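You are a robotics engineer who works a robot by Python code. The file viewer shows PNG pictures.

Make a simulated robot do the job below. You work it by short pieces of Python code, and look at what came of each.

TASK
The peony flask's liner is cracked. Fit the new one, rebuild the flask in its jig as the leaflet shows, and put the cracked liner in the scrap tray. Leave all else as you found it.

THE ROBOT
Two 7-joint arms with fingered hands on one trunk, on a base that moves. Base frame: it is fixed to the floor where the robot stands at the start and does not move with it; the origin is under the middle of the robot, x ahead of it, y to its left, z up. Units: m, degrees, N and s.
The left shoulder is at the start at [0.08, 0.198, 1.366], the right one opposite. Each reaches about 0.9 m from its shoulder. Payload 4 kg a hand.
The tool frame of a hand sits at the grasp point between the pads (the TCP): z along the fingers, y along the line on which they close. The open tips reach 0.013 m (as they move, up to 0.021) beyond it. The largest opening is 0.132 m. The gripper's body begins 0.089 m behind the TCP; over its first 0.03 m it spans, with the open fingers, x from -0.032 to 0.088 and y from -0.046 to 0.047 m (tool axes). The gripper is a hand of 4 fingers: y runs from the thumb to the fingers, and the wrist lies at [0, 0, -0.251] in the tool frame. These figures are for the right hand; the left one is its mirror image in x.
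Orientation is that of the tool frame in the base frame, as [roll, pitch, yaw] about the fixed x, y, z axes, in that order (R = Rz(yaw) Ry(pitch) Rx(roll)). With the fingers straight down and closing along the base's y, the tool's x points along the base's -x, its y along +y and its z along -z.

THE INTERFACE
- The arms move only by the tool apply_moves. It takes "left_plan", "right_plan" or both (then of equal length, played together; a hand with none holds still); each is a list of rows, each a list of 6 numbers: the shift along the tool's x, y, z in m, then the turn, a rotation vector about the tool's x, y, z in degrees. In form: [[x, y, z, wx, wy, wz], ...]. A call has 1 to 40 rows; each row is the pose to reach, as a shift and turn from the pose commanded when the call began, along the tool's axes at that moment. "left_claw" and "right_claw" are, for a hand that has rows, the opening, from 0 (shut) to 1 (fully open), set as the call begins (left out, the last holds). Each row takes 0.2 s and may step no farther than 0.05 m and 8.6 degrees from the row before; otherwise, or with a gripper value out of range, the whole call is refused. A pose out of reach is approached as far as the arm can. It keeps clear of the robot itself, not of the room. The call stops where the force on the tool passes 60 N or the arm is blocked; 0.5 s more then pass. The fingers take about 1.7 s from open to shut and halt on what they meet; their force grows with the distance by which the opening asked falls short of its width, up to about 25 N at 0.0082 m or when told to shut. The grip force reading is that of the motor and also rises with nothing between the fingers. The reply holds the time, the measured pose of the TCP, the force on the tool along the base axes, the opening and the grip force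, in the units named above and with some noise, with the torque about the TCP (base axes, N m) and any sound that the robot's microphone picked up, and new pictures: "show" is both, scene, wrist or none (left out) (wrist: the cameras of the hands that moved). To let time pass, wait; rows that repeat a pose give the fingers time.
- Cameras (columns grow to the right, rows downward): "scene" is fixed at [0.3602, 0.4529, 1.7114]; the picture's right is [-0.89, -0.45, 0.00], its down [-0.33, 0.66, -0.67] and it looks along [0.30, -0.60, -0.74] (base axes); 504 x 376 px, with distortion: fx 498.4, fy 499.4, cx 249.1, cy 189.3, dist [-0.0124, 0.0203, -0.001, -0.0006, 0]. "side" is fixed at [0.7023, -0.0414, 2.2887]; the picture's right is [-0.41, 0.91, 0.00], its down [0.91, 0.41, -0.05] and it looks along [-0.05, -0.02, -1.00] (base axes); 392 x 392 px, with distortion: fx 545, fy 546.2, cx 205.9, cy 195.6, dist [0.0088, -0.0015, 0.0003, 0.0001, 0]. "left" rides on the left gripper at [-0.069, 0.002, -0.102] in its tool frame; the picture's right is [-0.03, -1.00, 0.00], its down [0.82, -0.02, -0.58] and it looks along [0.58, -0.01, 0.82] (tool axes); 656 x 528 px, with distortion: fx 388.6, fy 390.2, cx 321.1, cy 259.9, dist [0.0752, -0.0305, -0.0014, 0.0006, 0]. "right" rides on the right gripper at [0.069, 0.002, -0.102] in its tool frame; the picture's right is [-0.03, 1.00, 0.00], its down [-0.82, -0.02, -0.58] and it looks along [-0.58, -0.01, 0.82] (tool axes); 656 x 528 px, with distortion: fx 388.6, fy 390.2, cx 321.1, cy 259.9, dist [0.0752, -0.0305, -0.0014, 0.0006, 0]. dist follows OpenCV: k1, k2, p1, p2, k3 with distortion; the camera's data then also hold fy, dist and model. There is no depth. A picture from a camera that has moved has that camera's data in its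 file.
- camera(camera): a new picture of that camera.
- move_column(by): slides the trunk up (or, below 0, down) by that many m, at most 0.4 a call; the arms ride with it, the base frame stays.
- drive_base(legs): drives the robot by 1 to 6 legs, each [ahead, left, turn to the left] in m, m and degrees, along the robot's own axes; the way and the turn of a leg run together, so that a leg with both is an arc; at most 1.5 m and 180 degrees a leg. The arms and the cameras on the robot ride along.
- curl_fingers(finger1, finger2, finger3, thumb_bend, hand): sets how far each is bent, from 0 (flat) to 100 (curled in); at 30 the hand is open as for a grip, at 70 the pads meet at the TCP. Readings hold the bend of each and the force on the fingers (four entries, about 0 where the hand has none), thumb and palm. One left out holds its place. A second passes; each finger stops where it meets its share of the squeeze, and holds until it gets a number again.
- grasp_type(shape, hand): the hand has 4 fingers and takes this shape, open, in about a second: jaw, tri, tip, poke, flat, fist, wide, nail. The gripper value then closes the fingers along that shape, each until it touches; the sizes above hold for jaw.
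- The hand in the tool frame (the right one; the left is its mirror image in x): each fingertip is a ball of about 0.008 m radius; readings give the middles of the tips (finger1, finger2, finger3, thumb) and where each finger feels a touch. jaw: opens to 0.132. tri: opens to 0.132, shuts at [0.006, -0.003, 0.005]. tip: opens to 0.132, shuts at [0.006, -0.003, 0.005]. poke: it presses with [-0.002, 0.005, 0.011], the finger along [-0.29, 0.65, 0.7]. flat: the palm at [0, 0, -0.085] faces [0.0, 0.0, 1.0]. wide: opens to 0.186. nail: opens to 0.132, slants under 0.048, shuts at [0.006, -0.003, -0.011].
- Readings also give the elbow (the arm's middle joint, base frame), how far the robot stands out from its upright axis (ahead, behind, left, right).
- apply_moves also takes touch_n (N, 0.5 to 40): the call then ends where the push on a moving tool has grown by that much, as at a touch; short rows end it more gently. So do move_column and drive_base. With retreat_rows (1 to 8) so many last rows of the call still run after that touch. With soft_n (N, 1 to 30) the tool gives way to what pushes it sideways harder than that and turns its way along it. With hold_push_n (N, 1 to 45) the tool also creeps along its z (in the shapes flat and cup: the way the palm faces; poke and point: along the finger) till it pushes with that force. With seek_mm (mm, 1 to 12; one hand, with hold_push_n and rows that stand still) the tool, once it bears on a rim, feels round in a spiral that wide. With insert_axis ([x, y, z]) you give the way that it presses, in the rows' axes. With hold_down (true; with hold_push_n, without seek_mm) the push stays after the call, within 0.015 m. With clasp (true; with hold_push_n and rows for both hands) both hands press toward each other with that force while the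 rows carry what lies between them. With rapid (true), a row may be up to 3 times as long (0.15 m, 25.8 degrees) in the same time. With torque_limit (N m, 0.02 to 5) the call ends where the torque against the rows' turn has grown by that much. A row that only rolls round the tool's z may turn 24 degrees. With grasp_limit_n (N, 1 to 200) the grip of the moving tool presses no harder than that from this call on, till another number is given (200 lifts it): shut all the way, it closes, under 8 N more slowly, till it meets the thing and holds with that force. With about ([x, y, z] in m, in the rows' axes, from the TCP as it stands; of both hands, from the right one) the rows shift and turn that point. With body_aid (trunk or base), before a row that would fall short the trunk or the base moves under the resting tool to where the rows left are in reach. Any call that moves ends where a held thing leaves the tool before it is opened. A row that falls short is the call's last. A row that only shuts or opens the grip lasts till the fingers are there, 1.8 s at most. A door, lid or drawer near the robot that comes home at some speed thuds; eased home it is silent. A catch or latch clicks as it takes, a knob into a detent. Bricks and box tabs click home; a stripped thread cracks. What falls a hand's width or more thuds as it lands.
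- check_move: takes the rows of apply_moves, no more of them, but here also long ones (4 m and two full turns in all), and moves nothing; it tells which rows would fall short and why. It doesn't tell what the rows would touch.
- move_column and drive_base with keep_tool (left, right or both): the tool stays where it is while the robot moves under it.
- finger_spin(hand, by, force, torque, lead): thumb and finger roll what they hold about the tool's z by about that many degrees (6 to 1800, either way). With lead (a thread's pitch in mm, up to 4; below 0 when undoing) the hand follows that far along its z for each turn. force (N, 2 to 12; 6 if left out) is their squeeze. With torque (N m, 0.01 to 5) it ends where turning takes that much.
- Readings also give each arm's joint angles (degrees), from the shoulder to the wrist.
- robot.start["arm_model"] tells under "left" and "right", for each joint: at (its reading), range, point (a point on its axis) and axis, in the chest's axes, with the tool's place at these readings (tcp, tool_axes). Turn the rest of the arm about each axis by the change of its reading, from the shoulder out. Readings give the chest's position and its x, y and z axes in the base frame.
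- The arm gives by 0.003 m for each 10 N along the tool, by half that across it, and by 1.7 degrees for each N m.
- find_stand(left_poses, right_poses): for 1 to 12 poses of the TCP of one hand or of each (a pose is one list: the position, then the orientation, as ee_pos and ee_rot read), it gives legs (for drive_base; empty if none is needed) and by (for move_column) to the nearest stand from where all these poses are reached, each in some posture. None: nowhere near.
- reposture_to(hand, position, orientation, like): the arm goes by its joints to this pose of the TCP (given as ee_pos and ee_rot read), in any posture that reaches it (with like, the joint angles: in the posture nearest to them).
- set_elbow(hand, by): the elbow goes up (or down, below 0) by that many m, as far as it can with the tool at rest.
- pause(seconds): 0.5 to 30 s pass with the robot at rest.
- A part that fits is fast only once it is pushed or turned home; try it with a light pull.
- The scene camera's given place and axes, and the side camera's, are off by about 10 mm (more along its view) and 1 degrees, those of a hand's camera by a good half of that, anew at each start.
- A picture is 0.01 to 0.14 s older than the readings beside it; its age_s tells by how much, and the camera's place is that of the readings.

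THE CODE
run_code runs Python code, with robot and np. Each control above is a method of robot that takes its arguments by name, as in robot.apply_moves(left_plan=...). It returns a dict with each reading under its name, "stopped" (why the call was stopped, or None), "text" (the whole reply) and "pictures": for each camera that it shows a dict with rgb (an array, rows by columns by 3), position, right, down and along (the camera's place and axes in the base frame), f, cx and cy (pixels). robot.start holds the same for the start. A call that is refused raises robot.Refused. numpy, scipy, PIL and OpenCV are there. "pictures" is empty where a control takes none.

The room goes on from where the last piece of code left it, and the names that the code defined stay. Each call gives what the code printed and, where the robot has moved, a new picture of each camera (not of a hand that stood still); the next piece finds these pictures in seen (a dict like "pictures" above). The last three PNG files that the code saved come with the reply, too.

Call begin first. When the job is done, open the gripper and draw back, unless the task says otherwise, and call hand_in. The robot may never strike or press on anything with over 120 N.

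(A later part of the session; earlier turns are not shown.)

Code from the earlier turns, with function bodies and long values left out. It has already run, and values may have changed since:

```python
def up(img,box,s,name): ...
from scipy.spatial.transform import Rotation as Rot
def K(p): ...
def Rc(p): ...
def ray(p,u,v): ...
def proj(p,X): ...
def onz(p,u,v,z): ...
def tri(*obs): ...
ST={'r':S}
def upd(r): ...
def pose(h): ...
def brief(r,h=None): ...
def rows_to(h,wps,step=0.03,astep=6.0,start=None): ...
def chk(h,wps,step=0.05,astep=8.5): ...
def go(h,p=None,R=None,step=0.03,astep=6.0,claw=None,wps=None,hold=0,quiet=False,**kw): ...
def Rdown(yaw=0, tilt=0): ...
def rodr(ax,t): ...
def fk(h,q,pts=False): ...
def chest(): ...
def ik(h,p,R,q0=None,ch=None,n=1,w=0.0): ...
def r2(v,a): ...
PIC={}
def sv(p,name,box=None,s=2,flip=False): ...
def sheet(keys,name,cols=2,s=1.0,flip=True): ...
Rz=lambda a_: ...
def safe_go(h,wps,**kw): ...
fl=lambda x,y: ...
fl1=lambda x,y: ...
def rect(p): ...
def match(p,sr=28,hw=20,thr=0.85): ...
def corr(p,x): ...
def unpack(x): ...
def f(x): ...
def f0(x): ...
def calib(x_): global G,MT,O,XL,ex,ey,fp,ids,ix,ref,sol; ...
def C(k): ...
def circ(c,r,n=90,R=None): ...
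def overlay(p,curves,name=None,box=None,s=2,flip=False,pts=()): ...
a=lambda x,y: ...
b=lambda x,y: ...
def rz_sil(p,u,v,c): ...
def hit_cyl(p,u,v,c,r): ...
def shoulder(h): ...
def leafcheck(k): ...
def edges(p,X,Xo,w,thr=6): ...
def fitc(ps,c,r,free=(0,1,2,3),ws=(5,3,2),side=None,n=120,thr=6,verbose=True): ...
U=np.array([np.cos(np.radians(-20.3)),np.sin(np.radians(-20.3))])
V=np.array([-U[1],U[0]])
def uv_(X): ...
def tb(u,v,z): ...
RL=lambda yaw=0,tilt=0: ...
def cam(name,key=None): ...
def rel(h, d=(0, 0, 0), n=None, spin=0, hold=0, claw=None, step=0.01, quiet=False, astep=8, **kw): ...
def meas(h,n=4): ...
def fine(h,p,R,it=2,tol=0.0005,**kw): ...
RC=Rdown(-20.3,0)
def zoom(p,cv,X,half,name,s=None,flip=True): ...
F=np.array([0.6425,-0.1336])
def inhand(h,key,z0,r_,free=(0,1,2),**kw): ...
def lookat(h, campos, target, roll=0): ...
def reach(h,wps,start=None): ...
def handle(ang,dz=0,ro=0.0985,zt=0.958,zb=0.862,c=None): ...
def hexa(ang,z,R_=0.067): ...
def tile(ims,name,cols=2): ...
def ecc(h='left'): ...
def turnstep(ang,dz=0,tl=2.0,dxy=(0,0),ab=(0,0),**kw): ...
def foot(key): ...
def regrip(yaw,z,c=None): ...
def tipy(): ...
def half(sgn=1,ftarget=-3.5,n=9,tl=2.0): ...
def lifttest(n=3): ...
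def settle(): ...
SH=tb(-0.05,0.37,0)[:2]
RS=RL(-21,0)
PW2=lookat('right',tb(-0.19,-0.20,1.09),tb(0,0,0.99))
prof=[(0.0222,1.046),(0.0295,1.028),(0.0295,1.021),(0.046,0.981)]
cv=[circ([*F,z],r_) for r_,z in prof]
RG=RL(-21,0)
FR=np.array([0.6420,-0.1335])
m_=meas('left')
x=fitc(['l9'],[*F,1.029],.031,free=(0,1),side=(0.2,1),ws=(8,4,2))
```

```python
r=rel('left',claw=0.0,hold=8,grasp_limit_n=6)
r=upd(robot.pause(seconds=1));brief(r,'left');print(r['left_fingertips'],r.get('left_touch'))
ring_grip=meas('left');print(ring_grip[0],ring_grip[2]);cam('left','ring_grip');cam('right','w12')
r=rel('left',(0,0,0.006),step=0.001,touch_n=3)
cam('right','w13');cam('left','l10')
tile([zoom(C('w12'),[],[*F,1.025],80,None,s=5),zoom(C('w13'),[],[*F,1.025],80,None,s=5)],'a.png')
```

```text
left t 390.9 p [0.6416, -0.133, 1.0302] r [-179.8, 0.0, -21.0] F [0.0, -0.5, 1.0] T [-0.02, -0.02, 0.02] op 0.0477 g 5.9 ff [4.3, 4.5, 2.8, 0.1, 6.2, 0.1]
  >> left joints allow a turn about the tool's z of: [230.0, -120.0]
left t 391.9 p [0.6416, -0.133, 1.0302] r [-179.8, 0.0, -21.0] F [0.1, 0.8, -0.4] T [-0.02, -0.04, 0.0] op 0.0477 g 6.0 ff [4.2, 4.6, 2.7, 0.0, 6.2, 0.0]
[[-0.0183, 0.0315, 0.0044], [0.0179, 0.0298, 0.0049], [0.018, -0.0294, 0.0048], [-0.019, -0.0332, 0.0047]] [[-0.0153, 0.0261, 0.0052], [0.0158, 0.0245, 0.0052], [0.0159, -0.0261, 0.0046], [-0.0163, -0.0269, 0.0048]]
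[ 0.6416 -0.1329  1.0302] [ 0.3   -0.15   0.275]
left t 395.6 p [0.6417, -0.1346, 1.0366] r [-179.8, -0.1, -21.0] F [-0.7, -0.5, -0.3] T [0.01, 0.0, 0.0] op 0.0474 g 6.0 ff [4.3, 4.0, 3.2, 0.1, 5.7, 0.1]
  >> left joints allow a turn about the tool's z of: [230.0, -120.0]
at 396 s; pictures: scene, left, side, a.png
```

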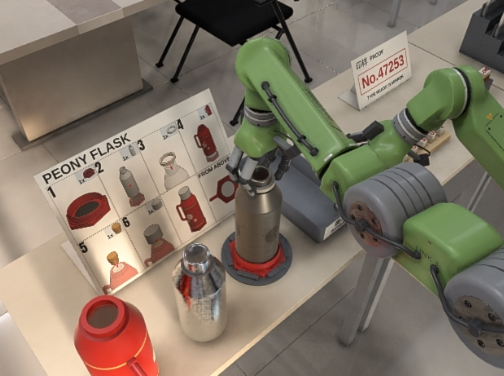

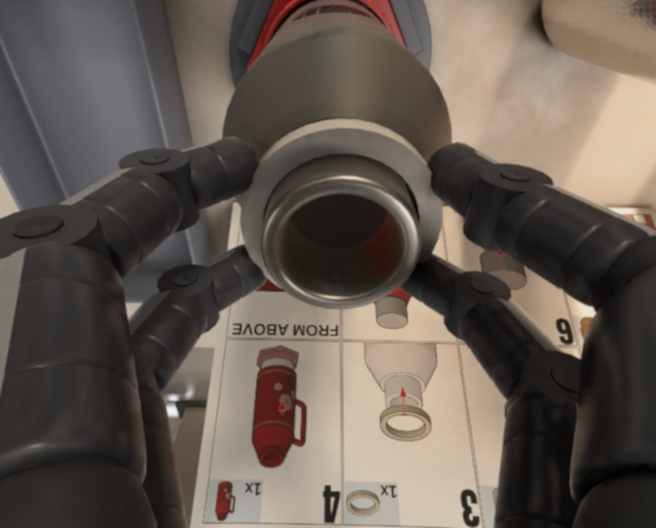

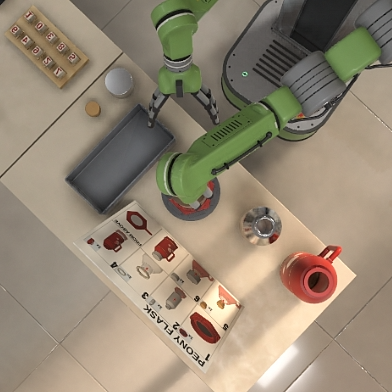

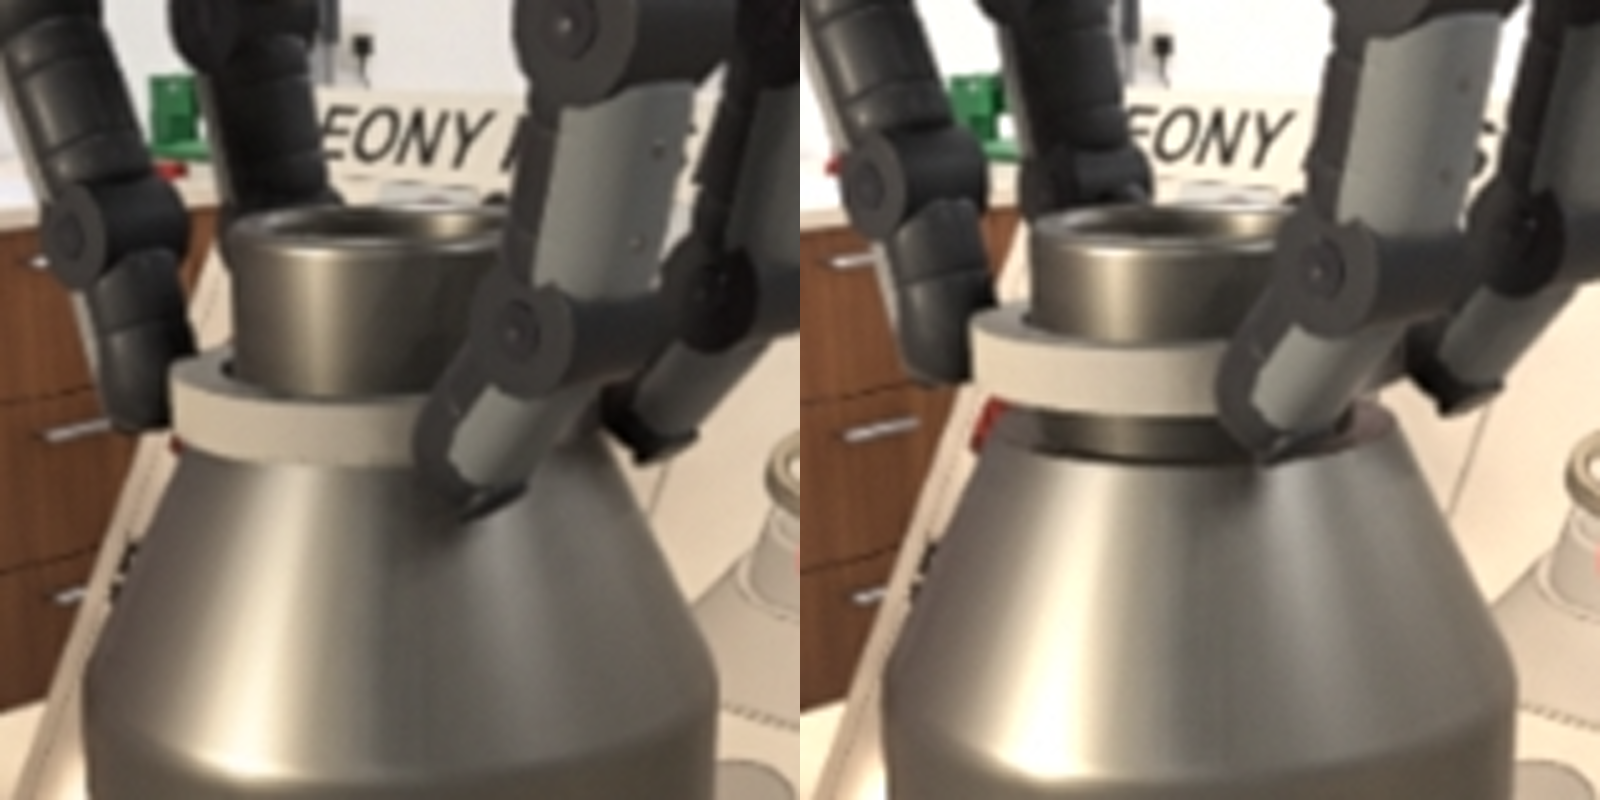

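```python
r=rel('left',(0,0,0.04),step=0.002,touch_n=3)
if not r['stopped']:
    cam('left','ring_h')
    safe_go('left',[((*FR,1.14),RG),(tb(-0.07,0.2,1.15),RL(-10,0)),(tb(-0.12,0.42,1.15),RL(0,0))],hold=1)
# tray rim lines
def tray_curves(v0,v1,u0,u1,z):
    t=np.linspace(0,1,40)
    return [np.array([tb(u0+(u1-u0)*s,v,z) for s in t]) for v in (v0,v1)]+[np.array([tb(u,v0+(v1-v0)*s,z) for s in t]) for u in (u0,u1)]
cv=tray_curves(-0.262,-0.129,-0.072,0.210,0.838)
tile([overlay(C('r11'),cv,None,(300,0,560,300),3),overlay(C('r14'),cv,None,(0,0,260,300),3),overlay(C('r13'),cv,None,(60,0,380,300),2.5),overlay(C('r10'),cv,None,(0,0,260,280),3)],'a.png')
```

```text
left t 400.1 p [0.6411, -0.1345, 1.0789] r [-179.8, -0.1, -21.1] F [0.0, -0.1, 0.2] T [-0.02, -0.05, 0.01] op 0.0479 g 5.9 ff [4.6, 4.7, 3.4, 0.0, 6.3, 0.0]
  >> left joints allow a turn about the tool's z of: [230.0, -130.0]
left t 405.3 p [0.6742, 0.3018, 1.1457] r [179.6, 0.3, -0.2] F [-0.3, -1.0, -0.1] T [0.0, -0.01, 0.02] op 0.0473 g 6.1 ff [4.4, 4.9, 3.1, 0.0, 6.4, 0.1]
  >> left joints allow a turn about the tool's z of: [200.0, -170.0]
at 405 s; pictures: scene, left, side, a.png
```

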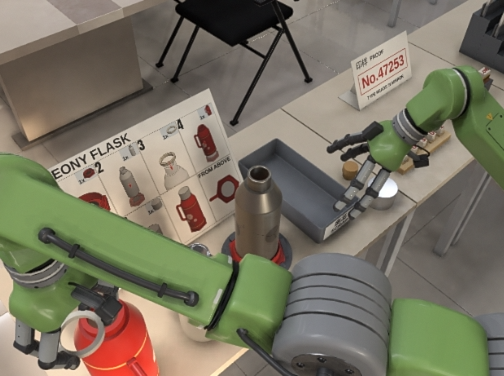

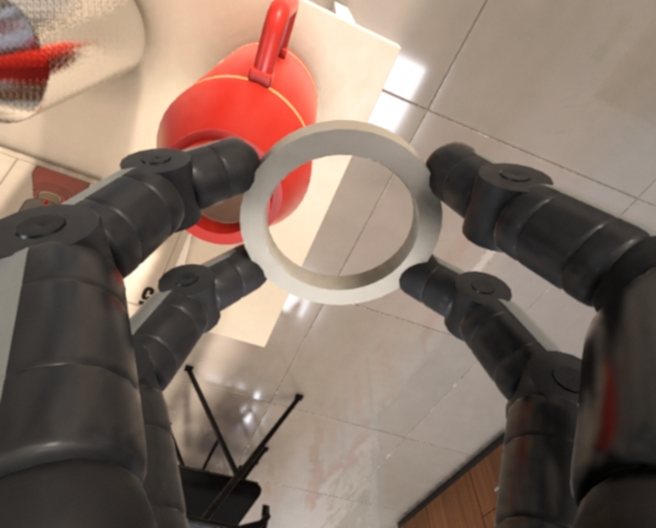

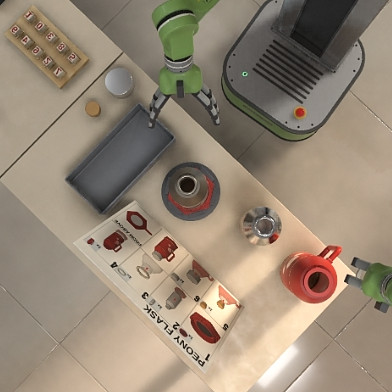

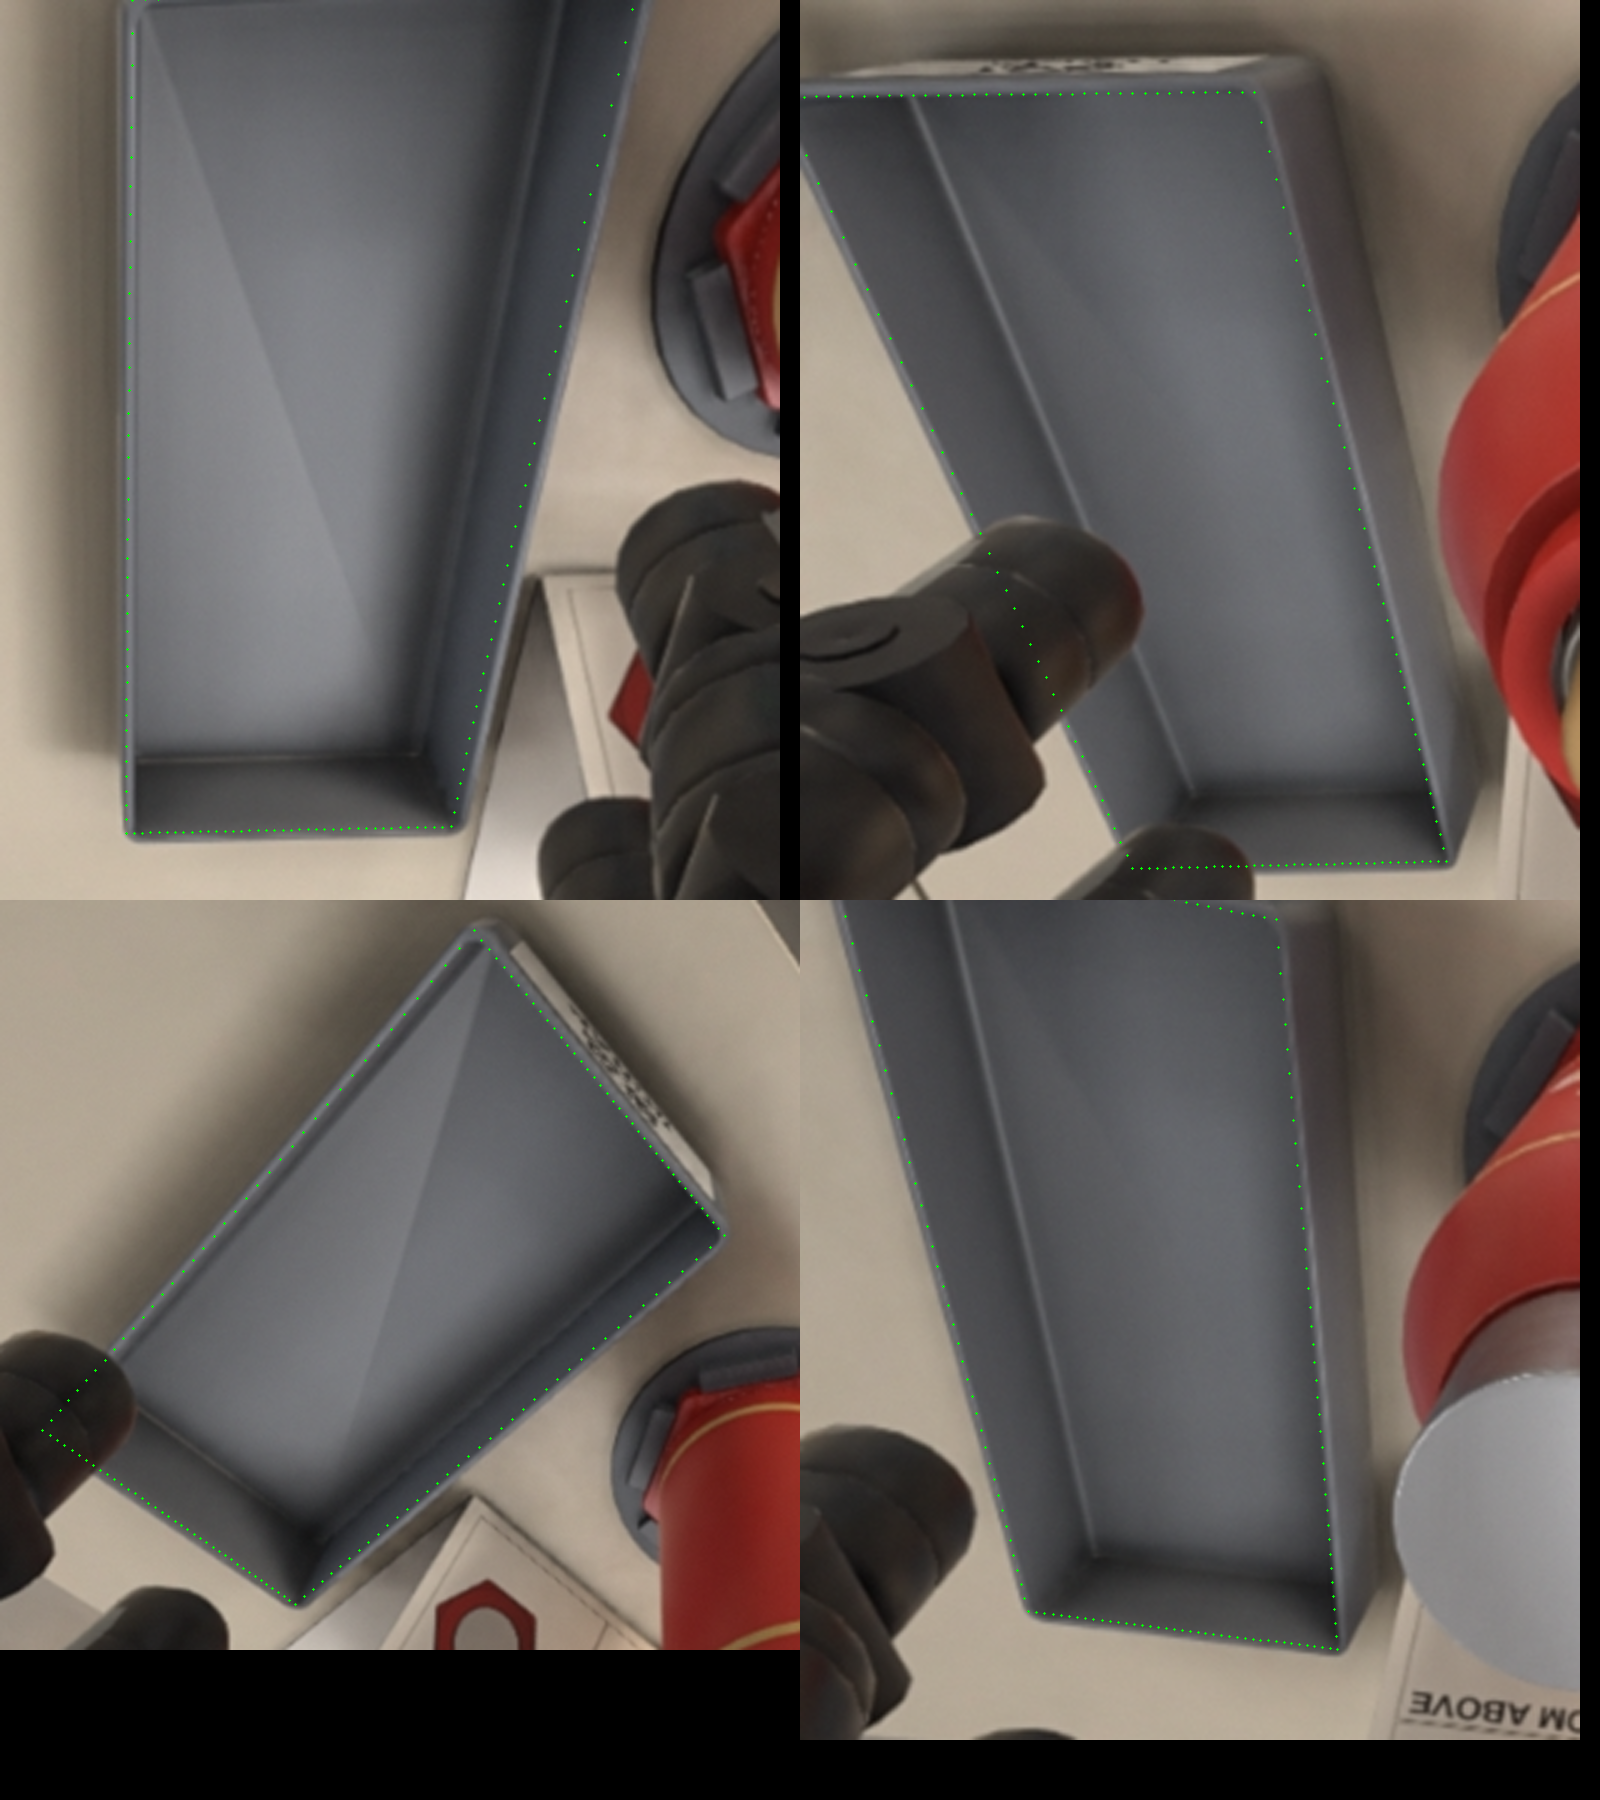

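```python
ok=safe_go('right',[(tb(-0.20,-0.20,1.08),Rdown(0,35))],hold=1)
if ok:
    hd=np.radians(ST['r']['robot x, y, heading'][2]);d=0.08*U+0.03*V
    r=upd(robot.drive_base(legs=[[float(d@[np.cos(hd),np.sin(hd)]),float(d@[-np.sin(hd),np.cos(hd)]),0]]));brief(r)
    for h in ('left','right'): print(h,uv_(shoulder(h)),uv_(pose(h)[0]))
    RH=Rdown(-20.3,90);ch=chest()
    q=ST['r']['right_joint angles'];print(q)
    for P_,R_ in [(tb(-0.10,0,0.925),RH),(tb(-0.005,0,0.925),RH),(tb(-0.005,0,1.0),RH),(tb(0.0,-0.195,1.02),RH),(tb(0.069,-0.195,0.83),RC)]:
        o=ik('right',P_,R_,q0=q,w=0.002)[0];print(round(o[0],2),o[1].round(0))
    print(reach('right',[(tb(-0.12,-0.10,1.02),Rdown(-10,70)),(tb(-0.10,0,0.925),RH),(tb(-0.005,0,0.925),RH)]))
```

```text
right t 407.9 p [0.3849, -0.2507, 1.0828] r [179.9, 35.0, -179.9] F [0.8, -0.6, 0.5] T [0.02, 0.02, 0.06] op 0.1318 g 0.1 ff [0.1, 0.1, 0.0, 0.0, 0.1, 0.0]
  >> right joints allow a turn about the tool's z of: [130.0, -220.0]
left t 409.7 p [0.7636, 0.3025, 1.1449] r [179.7, 0.5, -0.2] F [0.2, -0.5, -0.3] T [-0.01, -0.06, -0.03] op 0.0475 g 5.5 ff [4.0, 4.2, 3.4, 0.0, 5.9, 0.1]
right t 409.7 p [0.4738, -0.252, 1.0824] r [179.8, 34.8, -179.9] F [-0.8, -0.7, -0.2] T [-0.03, 0.02, 0.03] op 0.1318 g 0.1 ff [0.0, 0.0, 0.0, 0.1, 0.0, 0.1]
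left [-0.4988  0.147   1.419 ] [-0.0377  0.451   1.1449]
right [-0.4408 -0.2438  1.4197] [-0.1171 -0.1696  1.0824]
[0.8, -43.4, 45.3, 125.8, 149.7, 114.1, 42.3]
2.17 [-63.  -2. -12.  85.  61.  87. 172.]
4.2 [-46.   4. -12.  84.  69.  67. 172.]
0.36 [-45.   1. -12.  93.  68.  63. 172.]
3.15 [  5. -18. -12. 114. 164.  -6. 109.]
0.0 [  3.  31.   6.  44. 150.  98.  66.]
(False, 'right hand would fall short: row 8, 9, 10 (row 8: joint 7 at its end (1 is at the shoulder); short by 0.035 m and 6.0 degrees; another posture of the arm reaches the last pose; with body_aid the robot looks for a place from which the rows are in reach)')
at 410 s; pictures: scene, right, left, side
```

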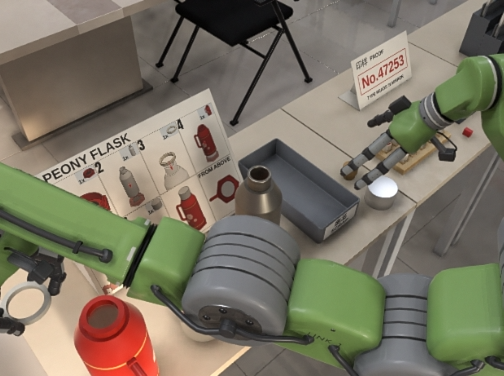

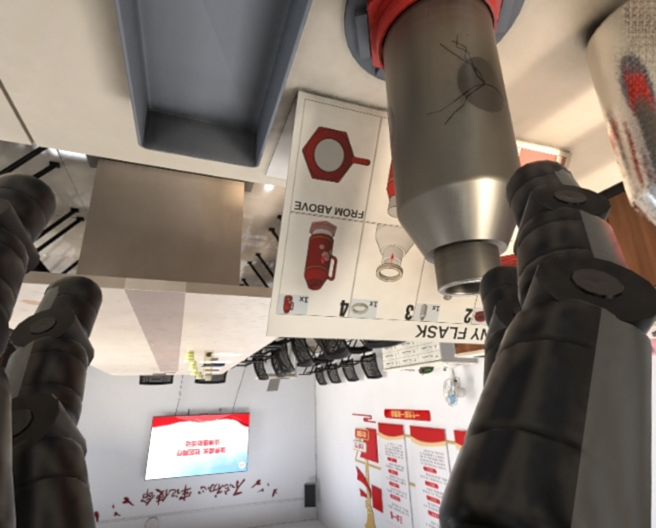

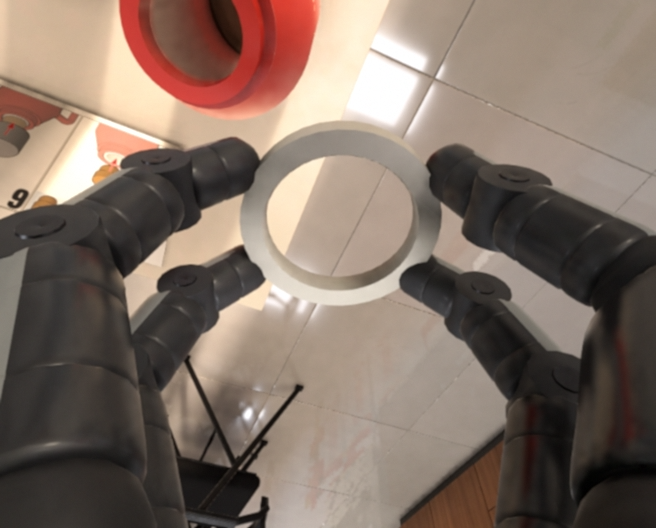

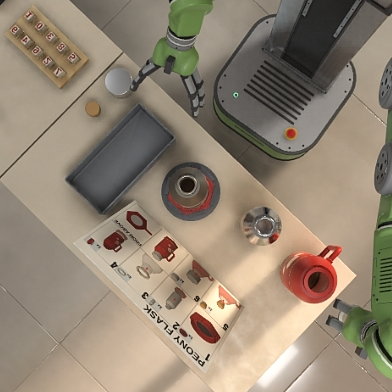

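```python
RT=lambda yaw,tilt:Rdown(yaw,tilt)*Rz(180)
def simpath(h,wps,q=None,start=None,step=0.03,astep=6,ch=None,every=3):
    p0,R0=start or pose(h);q=np.array(q if q is not None else ST['r'][h+'_joint angles'],float)
    rows=rows_to(h,wps,step,astep,start=(p0,R0));c,Cm=ch or chest()
    for i,rw in enumerate(rows):
        P_=p0+R0.apply(rw[:3]);R_=R0*Rot.from_rotvec(rw[3:],degrees=True)
        e,q2=ik(h,P_,R_,q0=q,w=0.002,ch=ch)[0];dq=abs(q2-q).max();q=q2
        if i%every==0 or e>0.1 or i==len(rows)-1: print(i,uv_(P_).round(2),round(e,2),q.round(0),'dq',dq.round(0),'elbow',uv_(c+Cm@fk(h,q,True)[3]).round(2))
    return q
p,R=pose('right')
W1=[(tb(-0.17,-0.17,1.08),R*Rz(-90)),(tb(-0.17,-0.12,1.06),Rdown(-10,55)*Rz(-179)),(tb(-0.12,0,0.94),RT(-20.3,90))]
W2=[(tb(-0.005,0,0.925),RT(-20.3,90)),(tb(-0.005,0,1.0),RT(-20.3,90)),(tb(-0.005,-0.03,1.03),RT(-20.3,45)),(tb(0.04,-0.195,0.98),RT(-20.3,0)),(tb(0.069,-0.195,0.83),RT(-20.3,0))]
_=simpath('right',W1+W2)
print(reach('right',W1))
```

```text
0 [-0.12 -0.17  1.08] 0.0 [  1. -45.  47. 125. 150. 113.  36.] dq 6.0 elbow [-0.52 -0.25  1.13]
3 [-0.13 -0.17  1.08] 0.0 [  1. -52.  52. 124. 153. 109.  20.] dq 5.0 elbow [-0.54 -0.26  1.15]
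6 [-0.14 -0.17  1.08] 0.0 [  0. -60.  58. 122. 155. 103.   5.] dq 5.0 elbow [-0.56 -0.26  1.17]
9 [-0.15 -0.17  1.08] 0.0 [ -0. -66.  61. 122. 156.  99. -11.] dq 6.0 elbow [-0.57 -0.26  1.18]
12 [-0.16 -0.17  1.08] 0.0 [ -1. -66.  57. 126. 156. 100. -29.] dq 6.0 elbow [-0.58 -0.27  1.18]
15 [-0.17 -0.17  1.08] 0.0 [ -5. -66.  54. 129. 153.  97. -41.] dq 4.0 elbow [-0.59 -0.28  1.18]
18 [-0.17 -0.16  1.07] 0.0 [-16. -66.  50. 130. 146.  90. -44.] dq 4.0 elbow [-0.59 -0.31  1.18]
21 [-0.17 -0.15  1.07] 0.0 [-26. -66.  46. 130. 138.  85. -47.] dq 3.0 elbow [-0.59 -0.34  1.18]
24 [-0.17 -0.14  1.07] 0.0 [-34. -66.  44. 129. 131.  80. -50.] dq 3.0 elbow [-0.58 -0.37  1.18]
27 [-0.17 -0.13  1.06] 0.0 [-40. -66.  41. 128. 125.  74. -56.] dq 2.0 elbow [-0.57 -0.39  1.18]
30 [-0.16 -0.1   1.04] 0.0 [-51. -60.  36. 121. 110.  72. -48.] dq 12.0 elbow [-0.53 -0.4   1.17]
33 [-0.14 -0.05  0.99] 0.0 [-63. -41.  27.  99.  81.  79. -23.] dq 9.0 elbow [-0.48 -0.35  1.12]
36 [-0.12  0.    0.94] 0.0 [-65. -18.  19.  66.  57.  90.  -2.] dq 12.0 elbow [-0.45 -0.26  1.09]
39 [-0.03  0.    0.93] 0.0 [-49. -12.  24.  52.  54.  72.  11.] dq 5.0 elbow [-0.42 -0.22  1.1 ]
42 [-0.01 -0.    0.98] 0.0 [-44. -11.  17.  68.  61.  64.   2.] dq 5.0 elbow [-0.43 -0.23  1.09]
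45 [-0.01 -0.01  1.01] 0.0 [-43. -19.  26.  83.  87.  61. -24.] dq 11.0 elbow [-0.44 -0.24  1.1 ]
48 [-0.01 -0.02  1.02] 0.0 [-38. -23.  35.  90. 113.  71. -55.] dq 10.0 elbow [-0.44 -0.24  1.11]
51 [-0.01 -0.03  1.03] 0.0 [-31. -21.  44.  89. 125.  92. -80.] dq 8.0 elbow [-0.41 -0.22  1.12]
54 [ 0.01 -0.09  1.01] 0.0 [ -16.  -15.   48.   83.  134.  109. -103.] dq 7.0 elbow [-0.37 -0.21  1.14]
57 [ 0.03 -0.15  0.99] 0.0 [  -4.   -2.   46.   69.  133.  127. -124.] dq 7.0 elbow [-0.31 -0.22  1.16]
60 [ 0.04 -0.2   0.96] 0.0 [   3.   12.   37.   55.  133.  130. -131.] dq 6.0 elbow [-0.26 -0.23  1.17]
63 [ 0.06 -0.2   0.88] 0.0 [   3.   20.   24.   48.  144.  111. -120.] dq 7.0 elbow [-0.24 -0.22  1.16]
65 [ 0.07 -0.2   0.83] 0.0 [   3.   29.   13.   39.  151.   96. -114.] dq 8.0 elbow [-0.22 -0.22  1.17]
(True, 'every row is in reach')
at 410 s; pictures: scene, side
```

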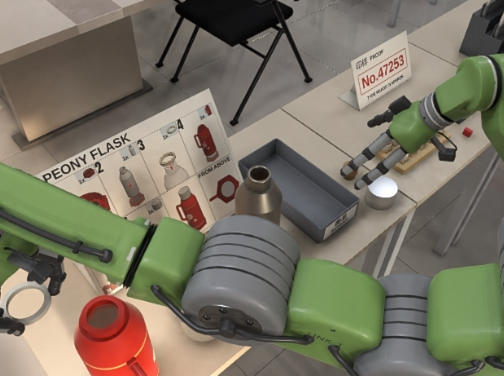

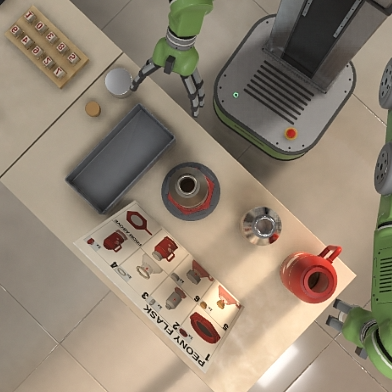

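```python
r=go('right',wps=W1[:2],astep=6.5)
if not r['stopped']: r=safe_go('right',W1[2:],hold=2,step=0.02,astep=4)
print(ST['r']['right_joint angles'],uv_(pose('right')[0]))
RH=RT(-20.3,90)
print(reach('right',W2))
```

```text
right t 416.2 p [0.4391, -0.1866, 1.06] r [-178.5, -55.1, -11.9] F [0.1, -0.1, 1.0] T [-0.02, 0.01, 0.04] op 0.1318 g 0.0 ff [0.1, 0.0, 0.1, 0.0, 0.0, 0.0]
  >> right joints allow a turn about the tool's z of: [240.0, -110.0]
right t 418.9 p [0.5293, -0.0952, 0.9394] r [-3.1, -89.9, 162.7] F [-0.3, -0.1, -0.1] T [0.0, 0.0, 0.01] op 0.1318 g 0.0 ff [0.0, 0.0, 0.0, 0.0, 0.0, 0.0]
  >> right joints allow a turn about the tool's z of: [170.0, -170.0]
[-64.7, -16.1, 12.3, 74.6, 58.3, 88.1, -5.8] [-0.1195 -0.0033  0.9394]
(True, 'every row is in reach')
at 419 s; pictures: scene, right, left, side
```

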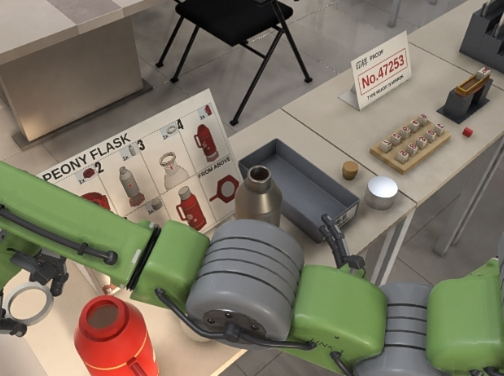

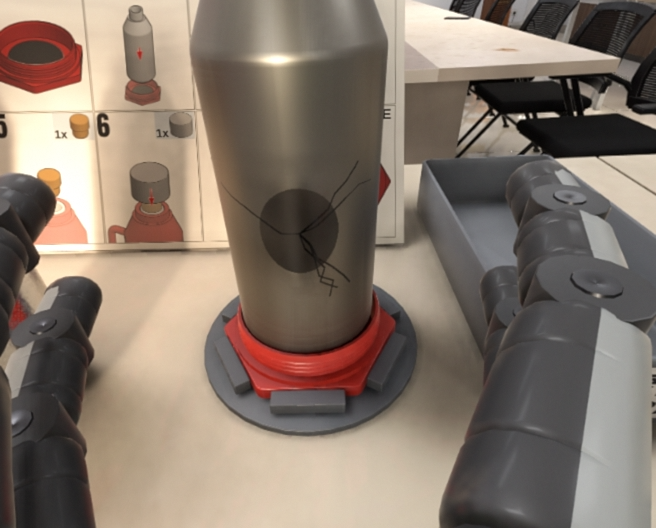

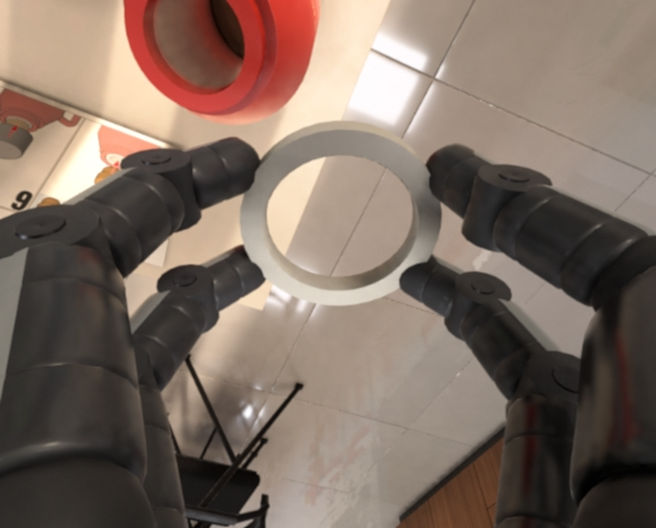

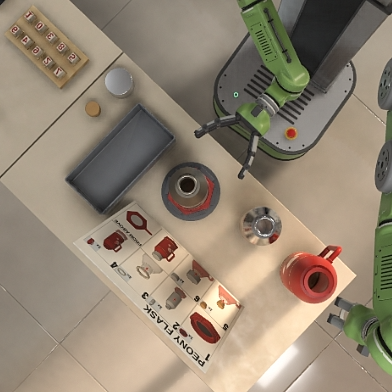

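```python
PIC['base0']=dict(seen['right'],hand='right')
go('right',tb(-0.07,0,0.92),RH,step=0.012,hold=1,quiet=True)
r=go('right',tb(-0.003,0,0.92),RH,step=0.005,hold=2,touch_n=4)
m_=meas('right');print(uv_(m_[0]),(m_[1]*RH.inv()).as_rotvec(degrees=True))
if not r['stopped']:
    r=rel('right',claw=0.0,hold=4,grasp_limit_n=14);print(r['right_fingertips'])
    old_grip=meas('right');print(uv_(old_grip[0]),old_grip[2],old_grip[3])
    r=rel('right',(0,0,0.005),step=0.001,hold=2)
```

```text
right t 423.9 p [0.6405, -0.1328, 0.9196] r [74.9, -90.0, 84.9] F [-0.2, 0.3, -1.1] T [0.0, 0.02, 0.02] op 0.1318 g 0.1 ff [0.0, 0.0, 0.0, 0.1, 0.0, 0.0]
  >> right joints allow a turn about the tool's z of: [160.0, -190.0]
[-0.0022  0.      0.9198] [-0.0248 -0.003   0.175 ]
right t 428.9 p [0.6406, -0.133, 0.9197] r [-161.1, -90.0, -39.1] F [-0.2, -0.2, -0.3] T [0.01, -0.03, 0.03] op 0.0869 g 13.9 ff [12.5, 12.8, 12.3, 0.1, 13.2, 0.0]
  >> right joints allow a turn about the tool's z of: [160.0, -190.0]
[[0.0179, 0.0504, 0.005], [-0.018, 0.0505, 0.0049], [-0.018, -0.0519, 0.0065], [0.0191, -0.0534, 0.0053]]
[-0.002  -0.0001  0.9198] [ 0.25 -1.15  0.25] [ 0.   -0.02  0.01]
right t 432.4 p [0.639, -0.1331, 0.9244] r [110.4, -89.9, 49.5] F [0.5, -1.1, -3.2] T [-0.02, -0.02, 0.03] op 0.0869 g 13.9 ff [12.5, 12.5, 12.3, 0.0, 13.3, 0.0]
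  >> right joints allow a turn about the tool's z of: [160.0, -190.0]
at 432 s; pictures: scene, right, side
```

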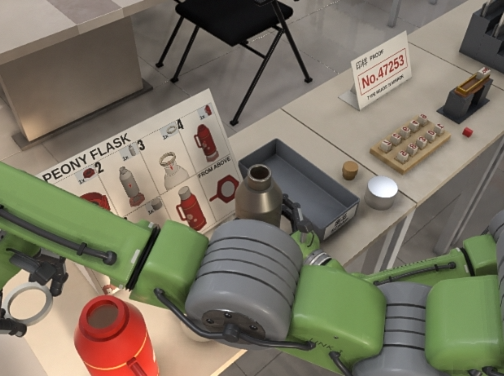

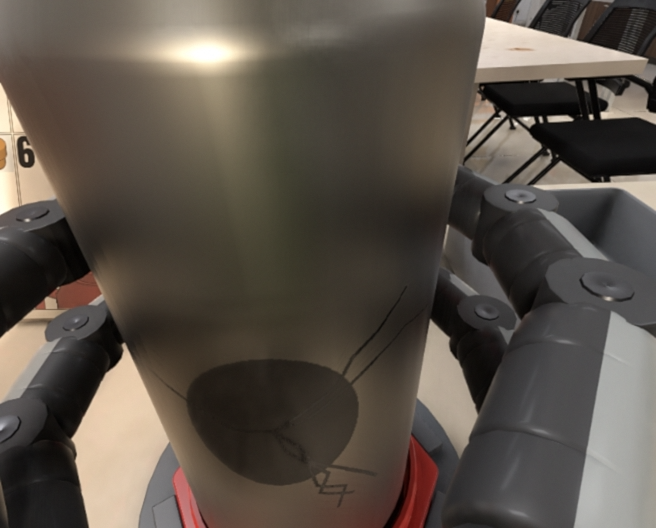

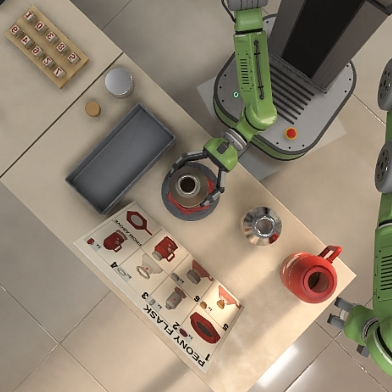

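```python
r=rel('right',(0,0,0.03),step=0.003,touch_n=4)
if not r['stopped']: r=rel('right',(0,0,0.05),step=0.01,hold=1)
m_=meas('right');print(uv_(m_[0]),m_[2],m_[3])
cam('right','old_up')
print(reach('right',W2[2:]))
```

```text
right t 434.9 p [0.6394, -0.1338, 0.9553] r [106.4, -89.8, 53.5] F [-0.2, -0.1, -3.7] T [0.01, -0.02, 0.03] op 0.0869 g 14.0 ff [12.4, 12.3, 12.1, 0.1, 13.2, 0.0]
  >> right joints allow a turn about the tool's z of: [170.0, -180.0]
right t 436.3 p [0.64, -0.1347, 1.0055] r [119.0, -89.9, 40.9] F [0.1, 0.2, -2.9] T [-0.04, 0.01, 0.01] op 0.0869 g 13.9 ff [12.3, 12.4, 12.2, 0.1, 13.2, 0.0]
  >> right joints allow a turn about the tool's z of: [180.0, -170.0]
[-0.0019 -0.0015  1.0059] [ 0.5    0.275 -3.4  ] [-0.005   0.0075 -0.015 ]
(True, 'every row is in reach')
at 438 s; pictures: scene, right, side
```

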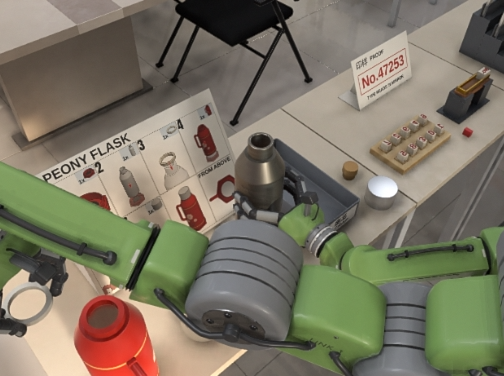

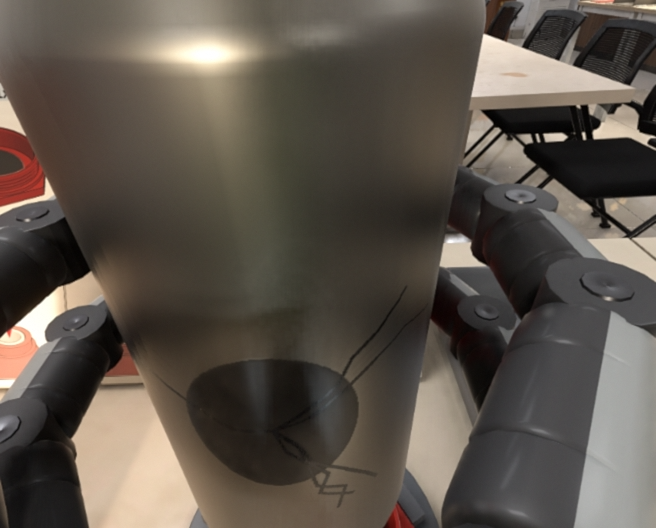

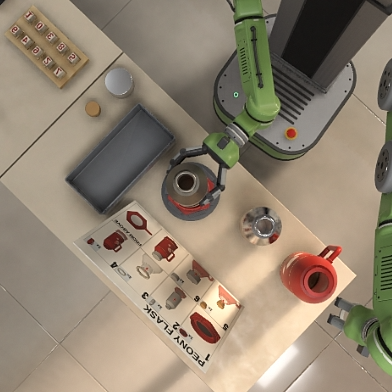

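```python
RD=RT(-20.3,0)
r=go('right',wps=[(tb(-0.005,-0.03,1.03),RT(-20.3,45)),(tb(0.04,-0.195,0.98),RD)],step=0.015,astep=4,hold=2)
if not r['stopped']: r=go('right',tb(0.063,-0.195,0.905),RD,step=0.01,hold=2)
m_=meas('right');print(uv_(m_[0]),(m_[1]*RD.inv()).as_rotvec(degrees=True),m_[2],m_[3],ST['r']['right_fingertips'])
cam('side','sd2');cam('scene','sc2')
def lying(u0,v0,z0):
    t=np.linspace(0,2*np.pi,50);return [np.array([tb(u0+du,v0+r_*np.cos(a_),z0+r_*np.sin(a_)) for a_ in t]) for du,r_ in ((-0.112,.047),(0.062,.047),(0.129,.0228))]
u0,v0,z0=uv_(m_[0]);cv=lying(u0,v0,z0-0.002)
tile([zoom(C('sd2'),cv,m_[0],80,None,s=5,flip=False),zoom(C('sc2'),cv,m_[0],80,None,s=5,flip=False)],'a.png')
```

```text
right t 444.0 p [0.6115, -0.3302, 0.9797] r [-179.9, 0.2, -20.7] F [-0.1, 0.6, -3.3] T [-0.03, 0.03, 0.01] op 0.0866 g 14.8 ff [12.5, 12.4, 12.5, 0.0, 12.6, 0.1]
  >> right joints allow a turn about the tool's z of: [320.0, -50.0]
right t 446.5 p [0.6333, -0.3388, 0.9033] r [-179.8, 0.0, -20.1] F [0.1, -0.1, -3.0] T [0.03, -0.02, 0.0] op 0.0866 g 14.4 ff [12.5, 12.2, 12.5, 0.0, 12.7, 0.0]
  >> right joints allow a turn about the tool's z of: [300.0, -50.0]
[ 0.0626 -0.1956  0.9033] [ 0.1877 -0.0691  0.2   ] [-0.6   -0.15  -3.625] [-0.0075  0.0075  0.0025] [[0.0179, 0.0504, 0.005], [-0.018, 0.0505, 0.0049], [-0.018, -0.0519, 0.0065], [0.0191, -0.0534, 0.0053]]
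at 448 s; pictures: scene, right, side, a.png
```

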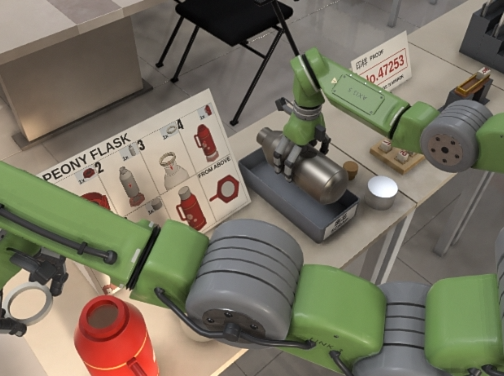

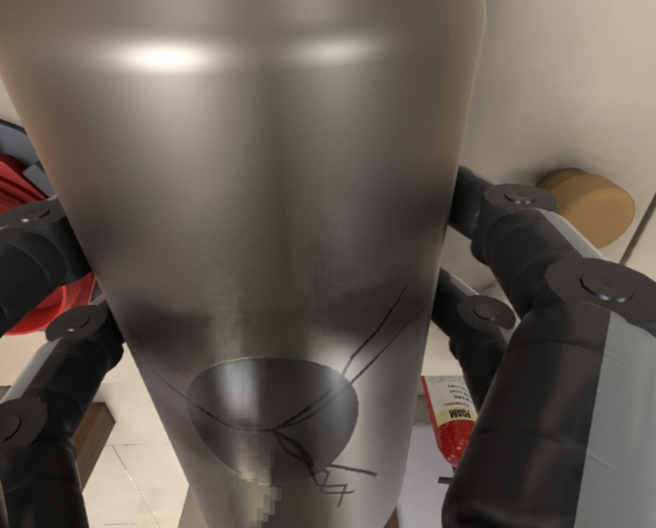

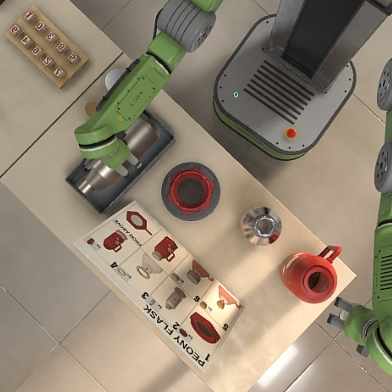

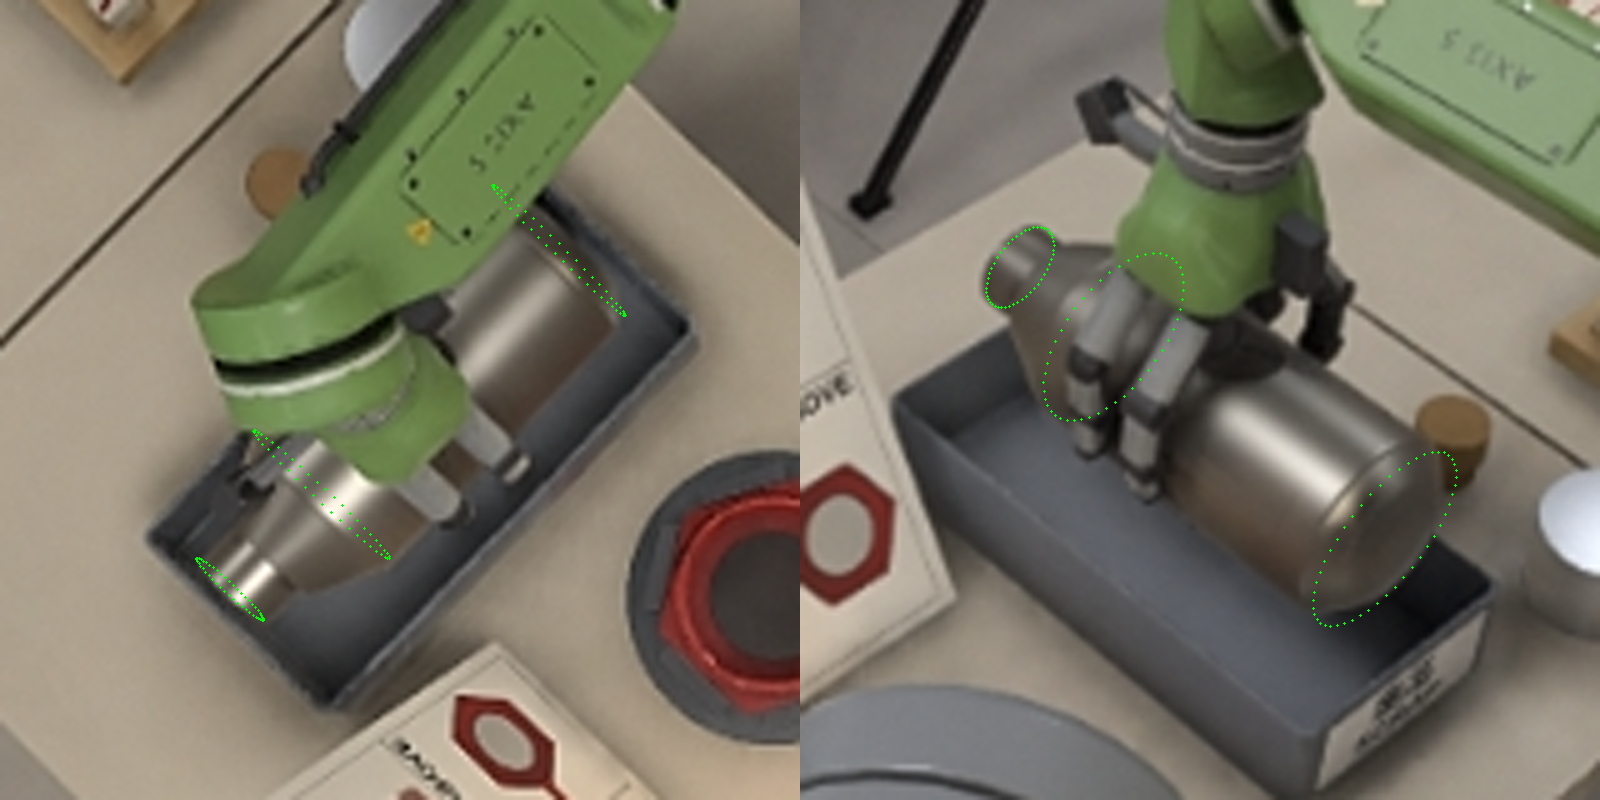

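```python
r=go('right',tb(0.061,-0.1955,0.86),RD,step=0.005,touch_n=3,hold=1)
if not r['stopped']: r=rel('right',(0,0,-0.04),step=0.0015,touch_n=4)
m_=meas('right');print(uv_(m_[0]),m_[2],m_[3])
```

```text
right t 451.0 p [0.6326, -0.338, 0.8594] r [-179.8, 0.0, -20.1] F [0.2, -0.2, -3.1] T [0.0, 0.0, 0.04] op 0.0866 g 14.2 ff [12.4, 12.3, 12.5, 0.1, 12.8, 0.0]
  >> right joints allow a turn about the tool's z of: [290.0, -60.0]
STOPPED: stopped in row 23 (right hand): the force on the tool changed by as much as was asked; the commanded pose now lies on the row's line, as far along as the tool got
right t 456.1 p [0.6334, -0.3379, 0.8313] r [-179.8, 0.0, -20.1] F [-0.4, -0.5, -2.0] T [0.01, -0.03, -0.02] op 0.0863 g 14.1 ff [13.2, 14.2, 14.8, 0.1, 13.1, 0.1]
  >> right joints allow a turn about the tool's z of: [290.0, -60.0]
  >> stopped in row 23 (right hand): the force on the tool changed by as much as was asked; the commanded pose now lies on the row's line, as far along as the tool got
[ 0.0622 -0.1947  0.8313] [-0.1   -0.325 -2.525] [-0.02   -0.025  -0.0125]
at 458 s; pictures: scene, right, side
```

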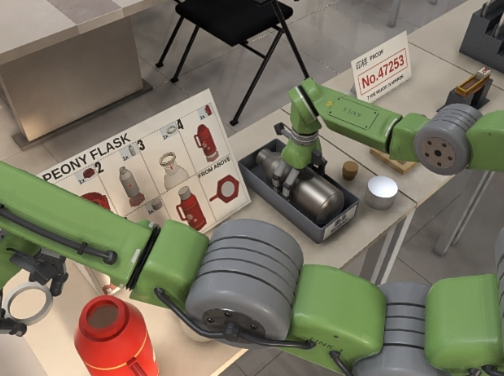

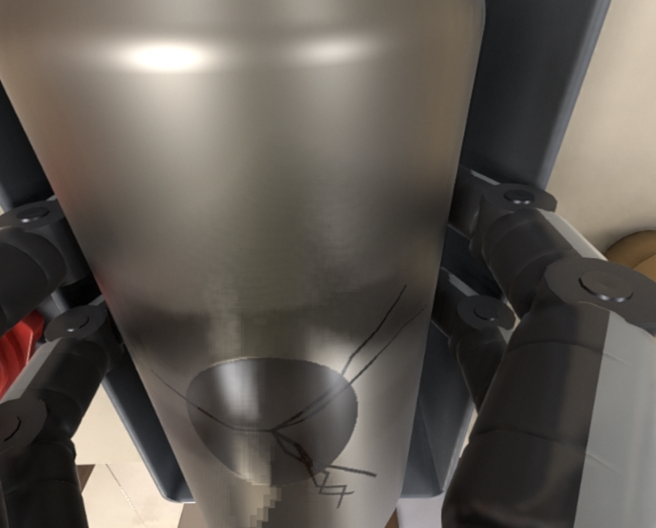

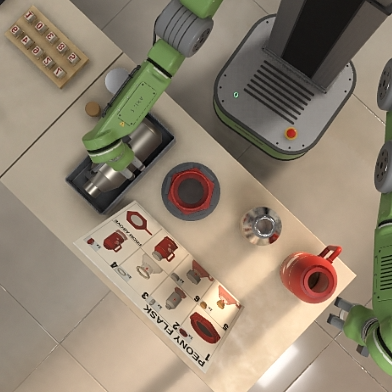

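```python
rel('right',(0,0,-0.0007),n=1,hold=2)
r=rel('right',claw=0.745,hold=4);print(r['right_fingertips'])
r=rel('right',(0,0,0.025),step=0.002,touch_n=3)
if not r['stopped']:
    r=rel('right',(0,0,0.12),step=0.015,claw=0.9)
    upd(robot.pause(seconds=1.5))
```

```text
right t 460.0 p [0.6329, -0.3377, 0.8312] r [-179.9, -0.1, -20.1] F [0.2, -0.5, -0.8] T [-0.01, -0.01, -0.01] op 0.0863 g 13.7 ff [13.0, 14.9, 14.9, 0.1, 13.3, 0.1]
  >> right joints allow a turn about the tool's z of: [290.0, -60.0]
right t 462.5 p [0.6332, -0.3373, 0.833] r [-179.9, 0.0, -20.1] F [1.6, 0.4, 2.5] T [-0.06, 0.02, 0.01] op 0.0935 g 0.1 ff [8.1, 9.2, 13.1, 0.1, 3.9, 0.0]
  >> right joints allow a turn about the tool's z of: [290.0, -60.0]
[[0.0178, 0.0535, 0.006], [-0.0179, 0.0521, 0.0053], [-0.018, -0.0543, 0.006], [0.018, -0.0576, 0.0053]]
STOPPED: stopped in row 6 (right hand): the force on the tool changed by as much as was asked; the commanded pose now lies on the row's line, as far along as the tool got
right t 464.2 p [0.6315, -0.3374, 0.839] r [179.7, -0.1, -20.0] F [-0.1, -2.0, 2.0] T [-0.07, 0.03, 0.03] op 0.0977 g 0.0 ff [9.1, 10.3, 12.9, 0.0, 7.9, 0.0]
  >> right joints allow a turn about the tool's z of: [290.0, -60.0]
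  >> stopped in row 6 (right hand): the force on the tool changed by as much as was asked; the commanded pose now lies on the row's line, as far along as the tool got
at 464 s; pictures: scene, right, side
```

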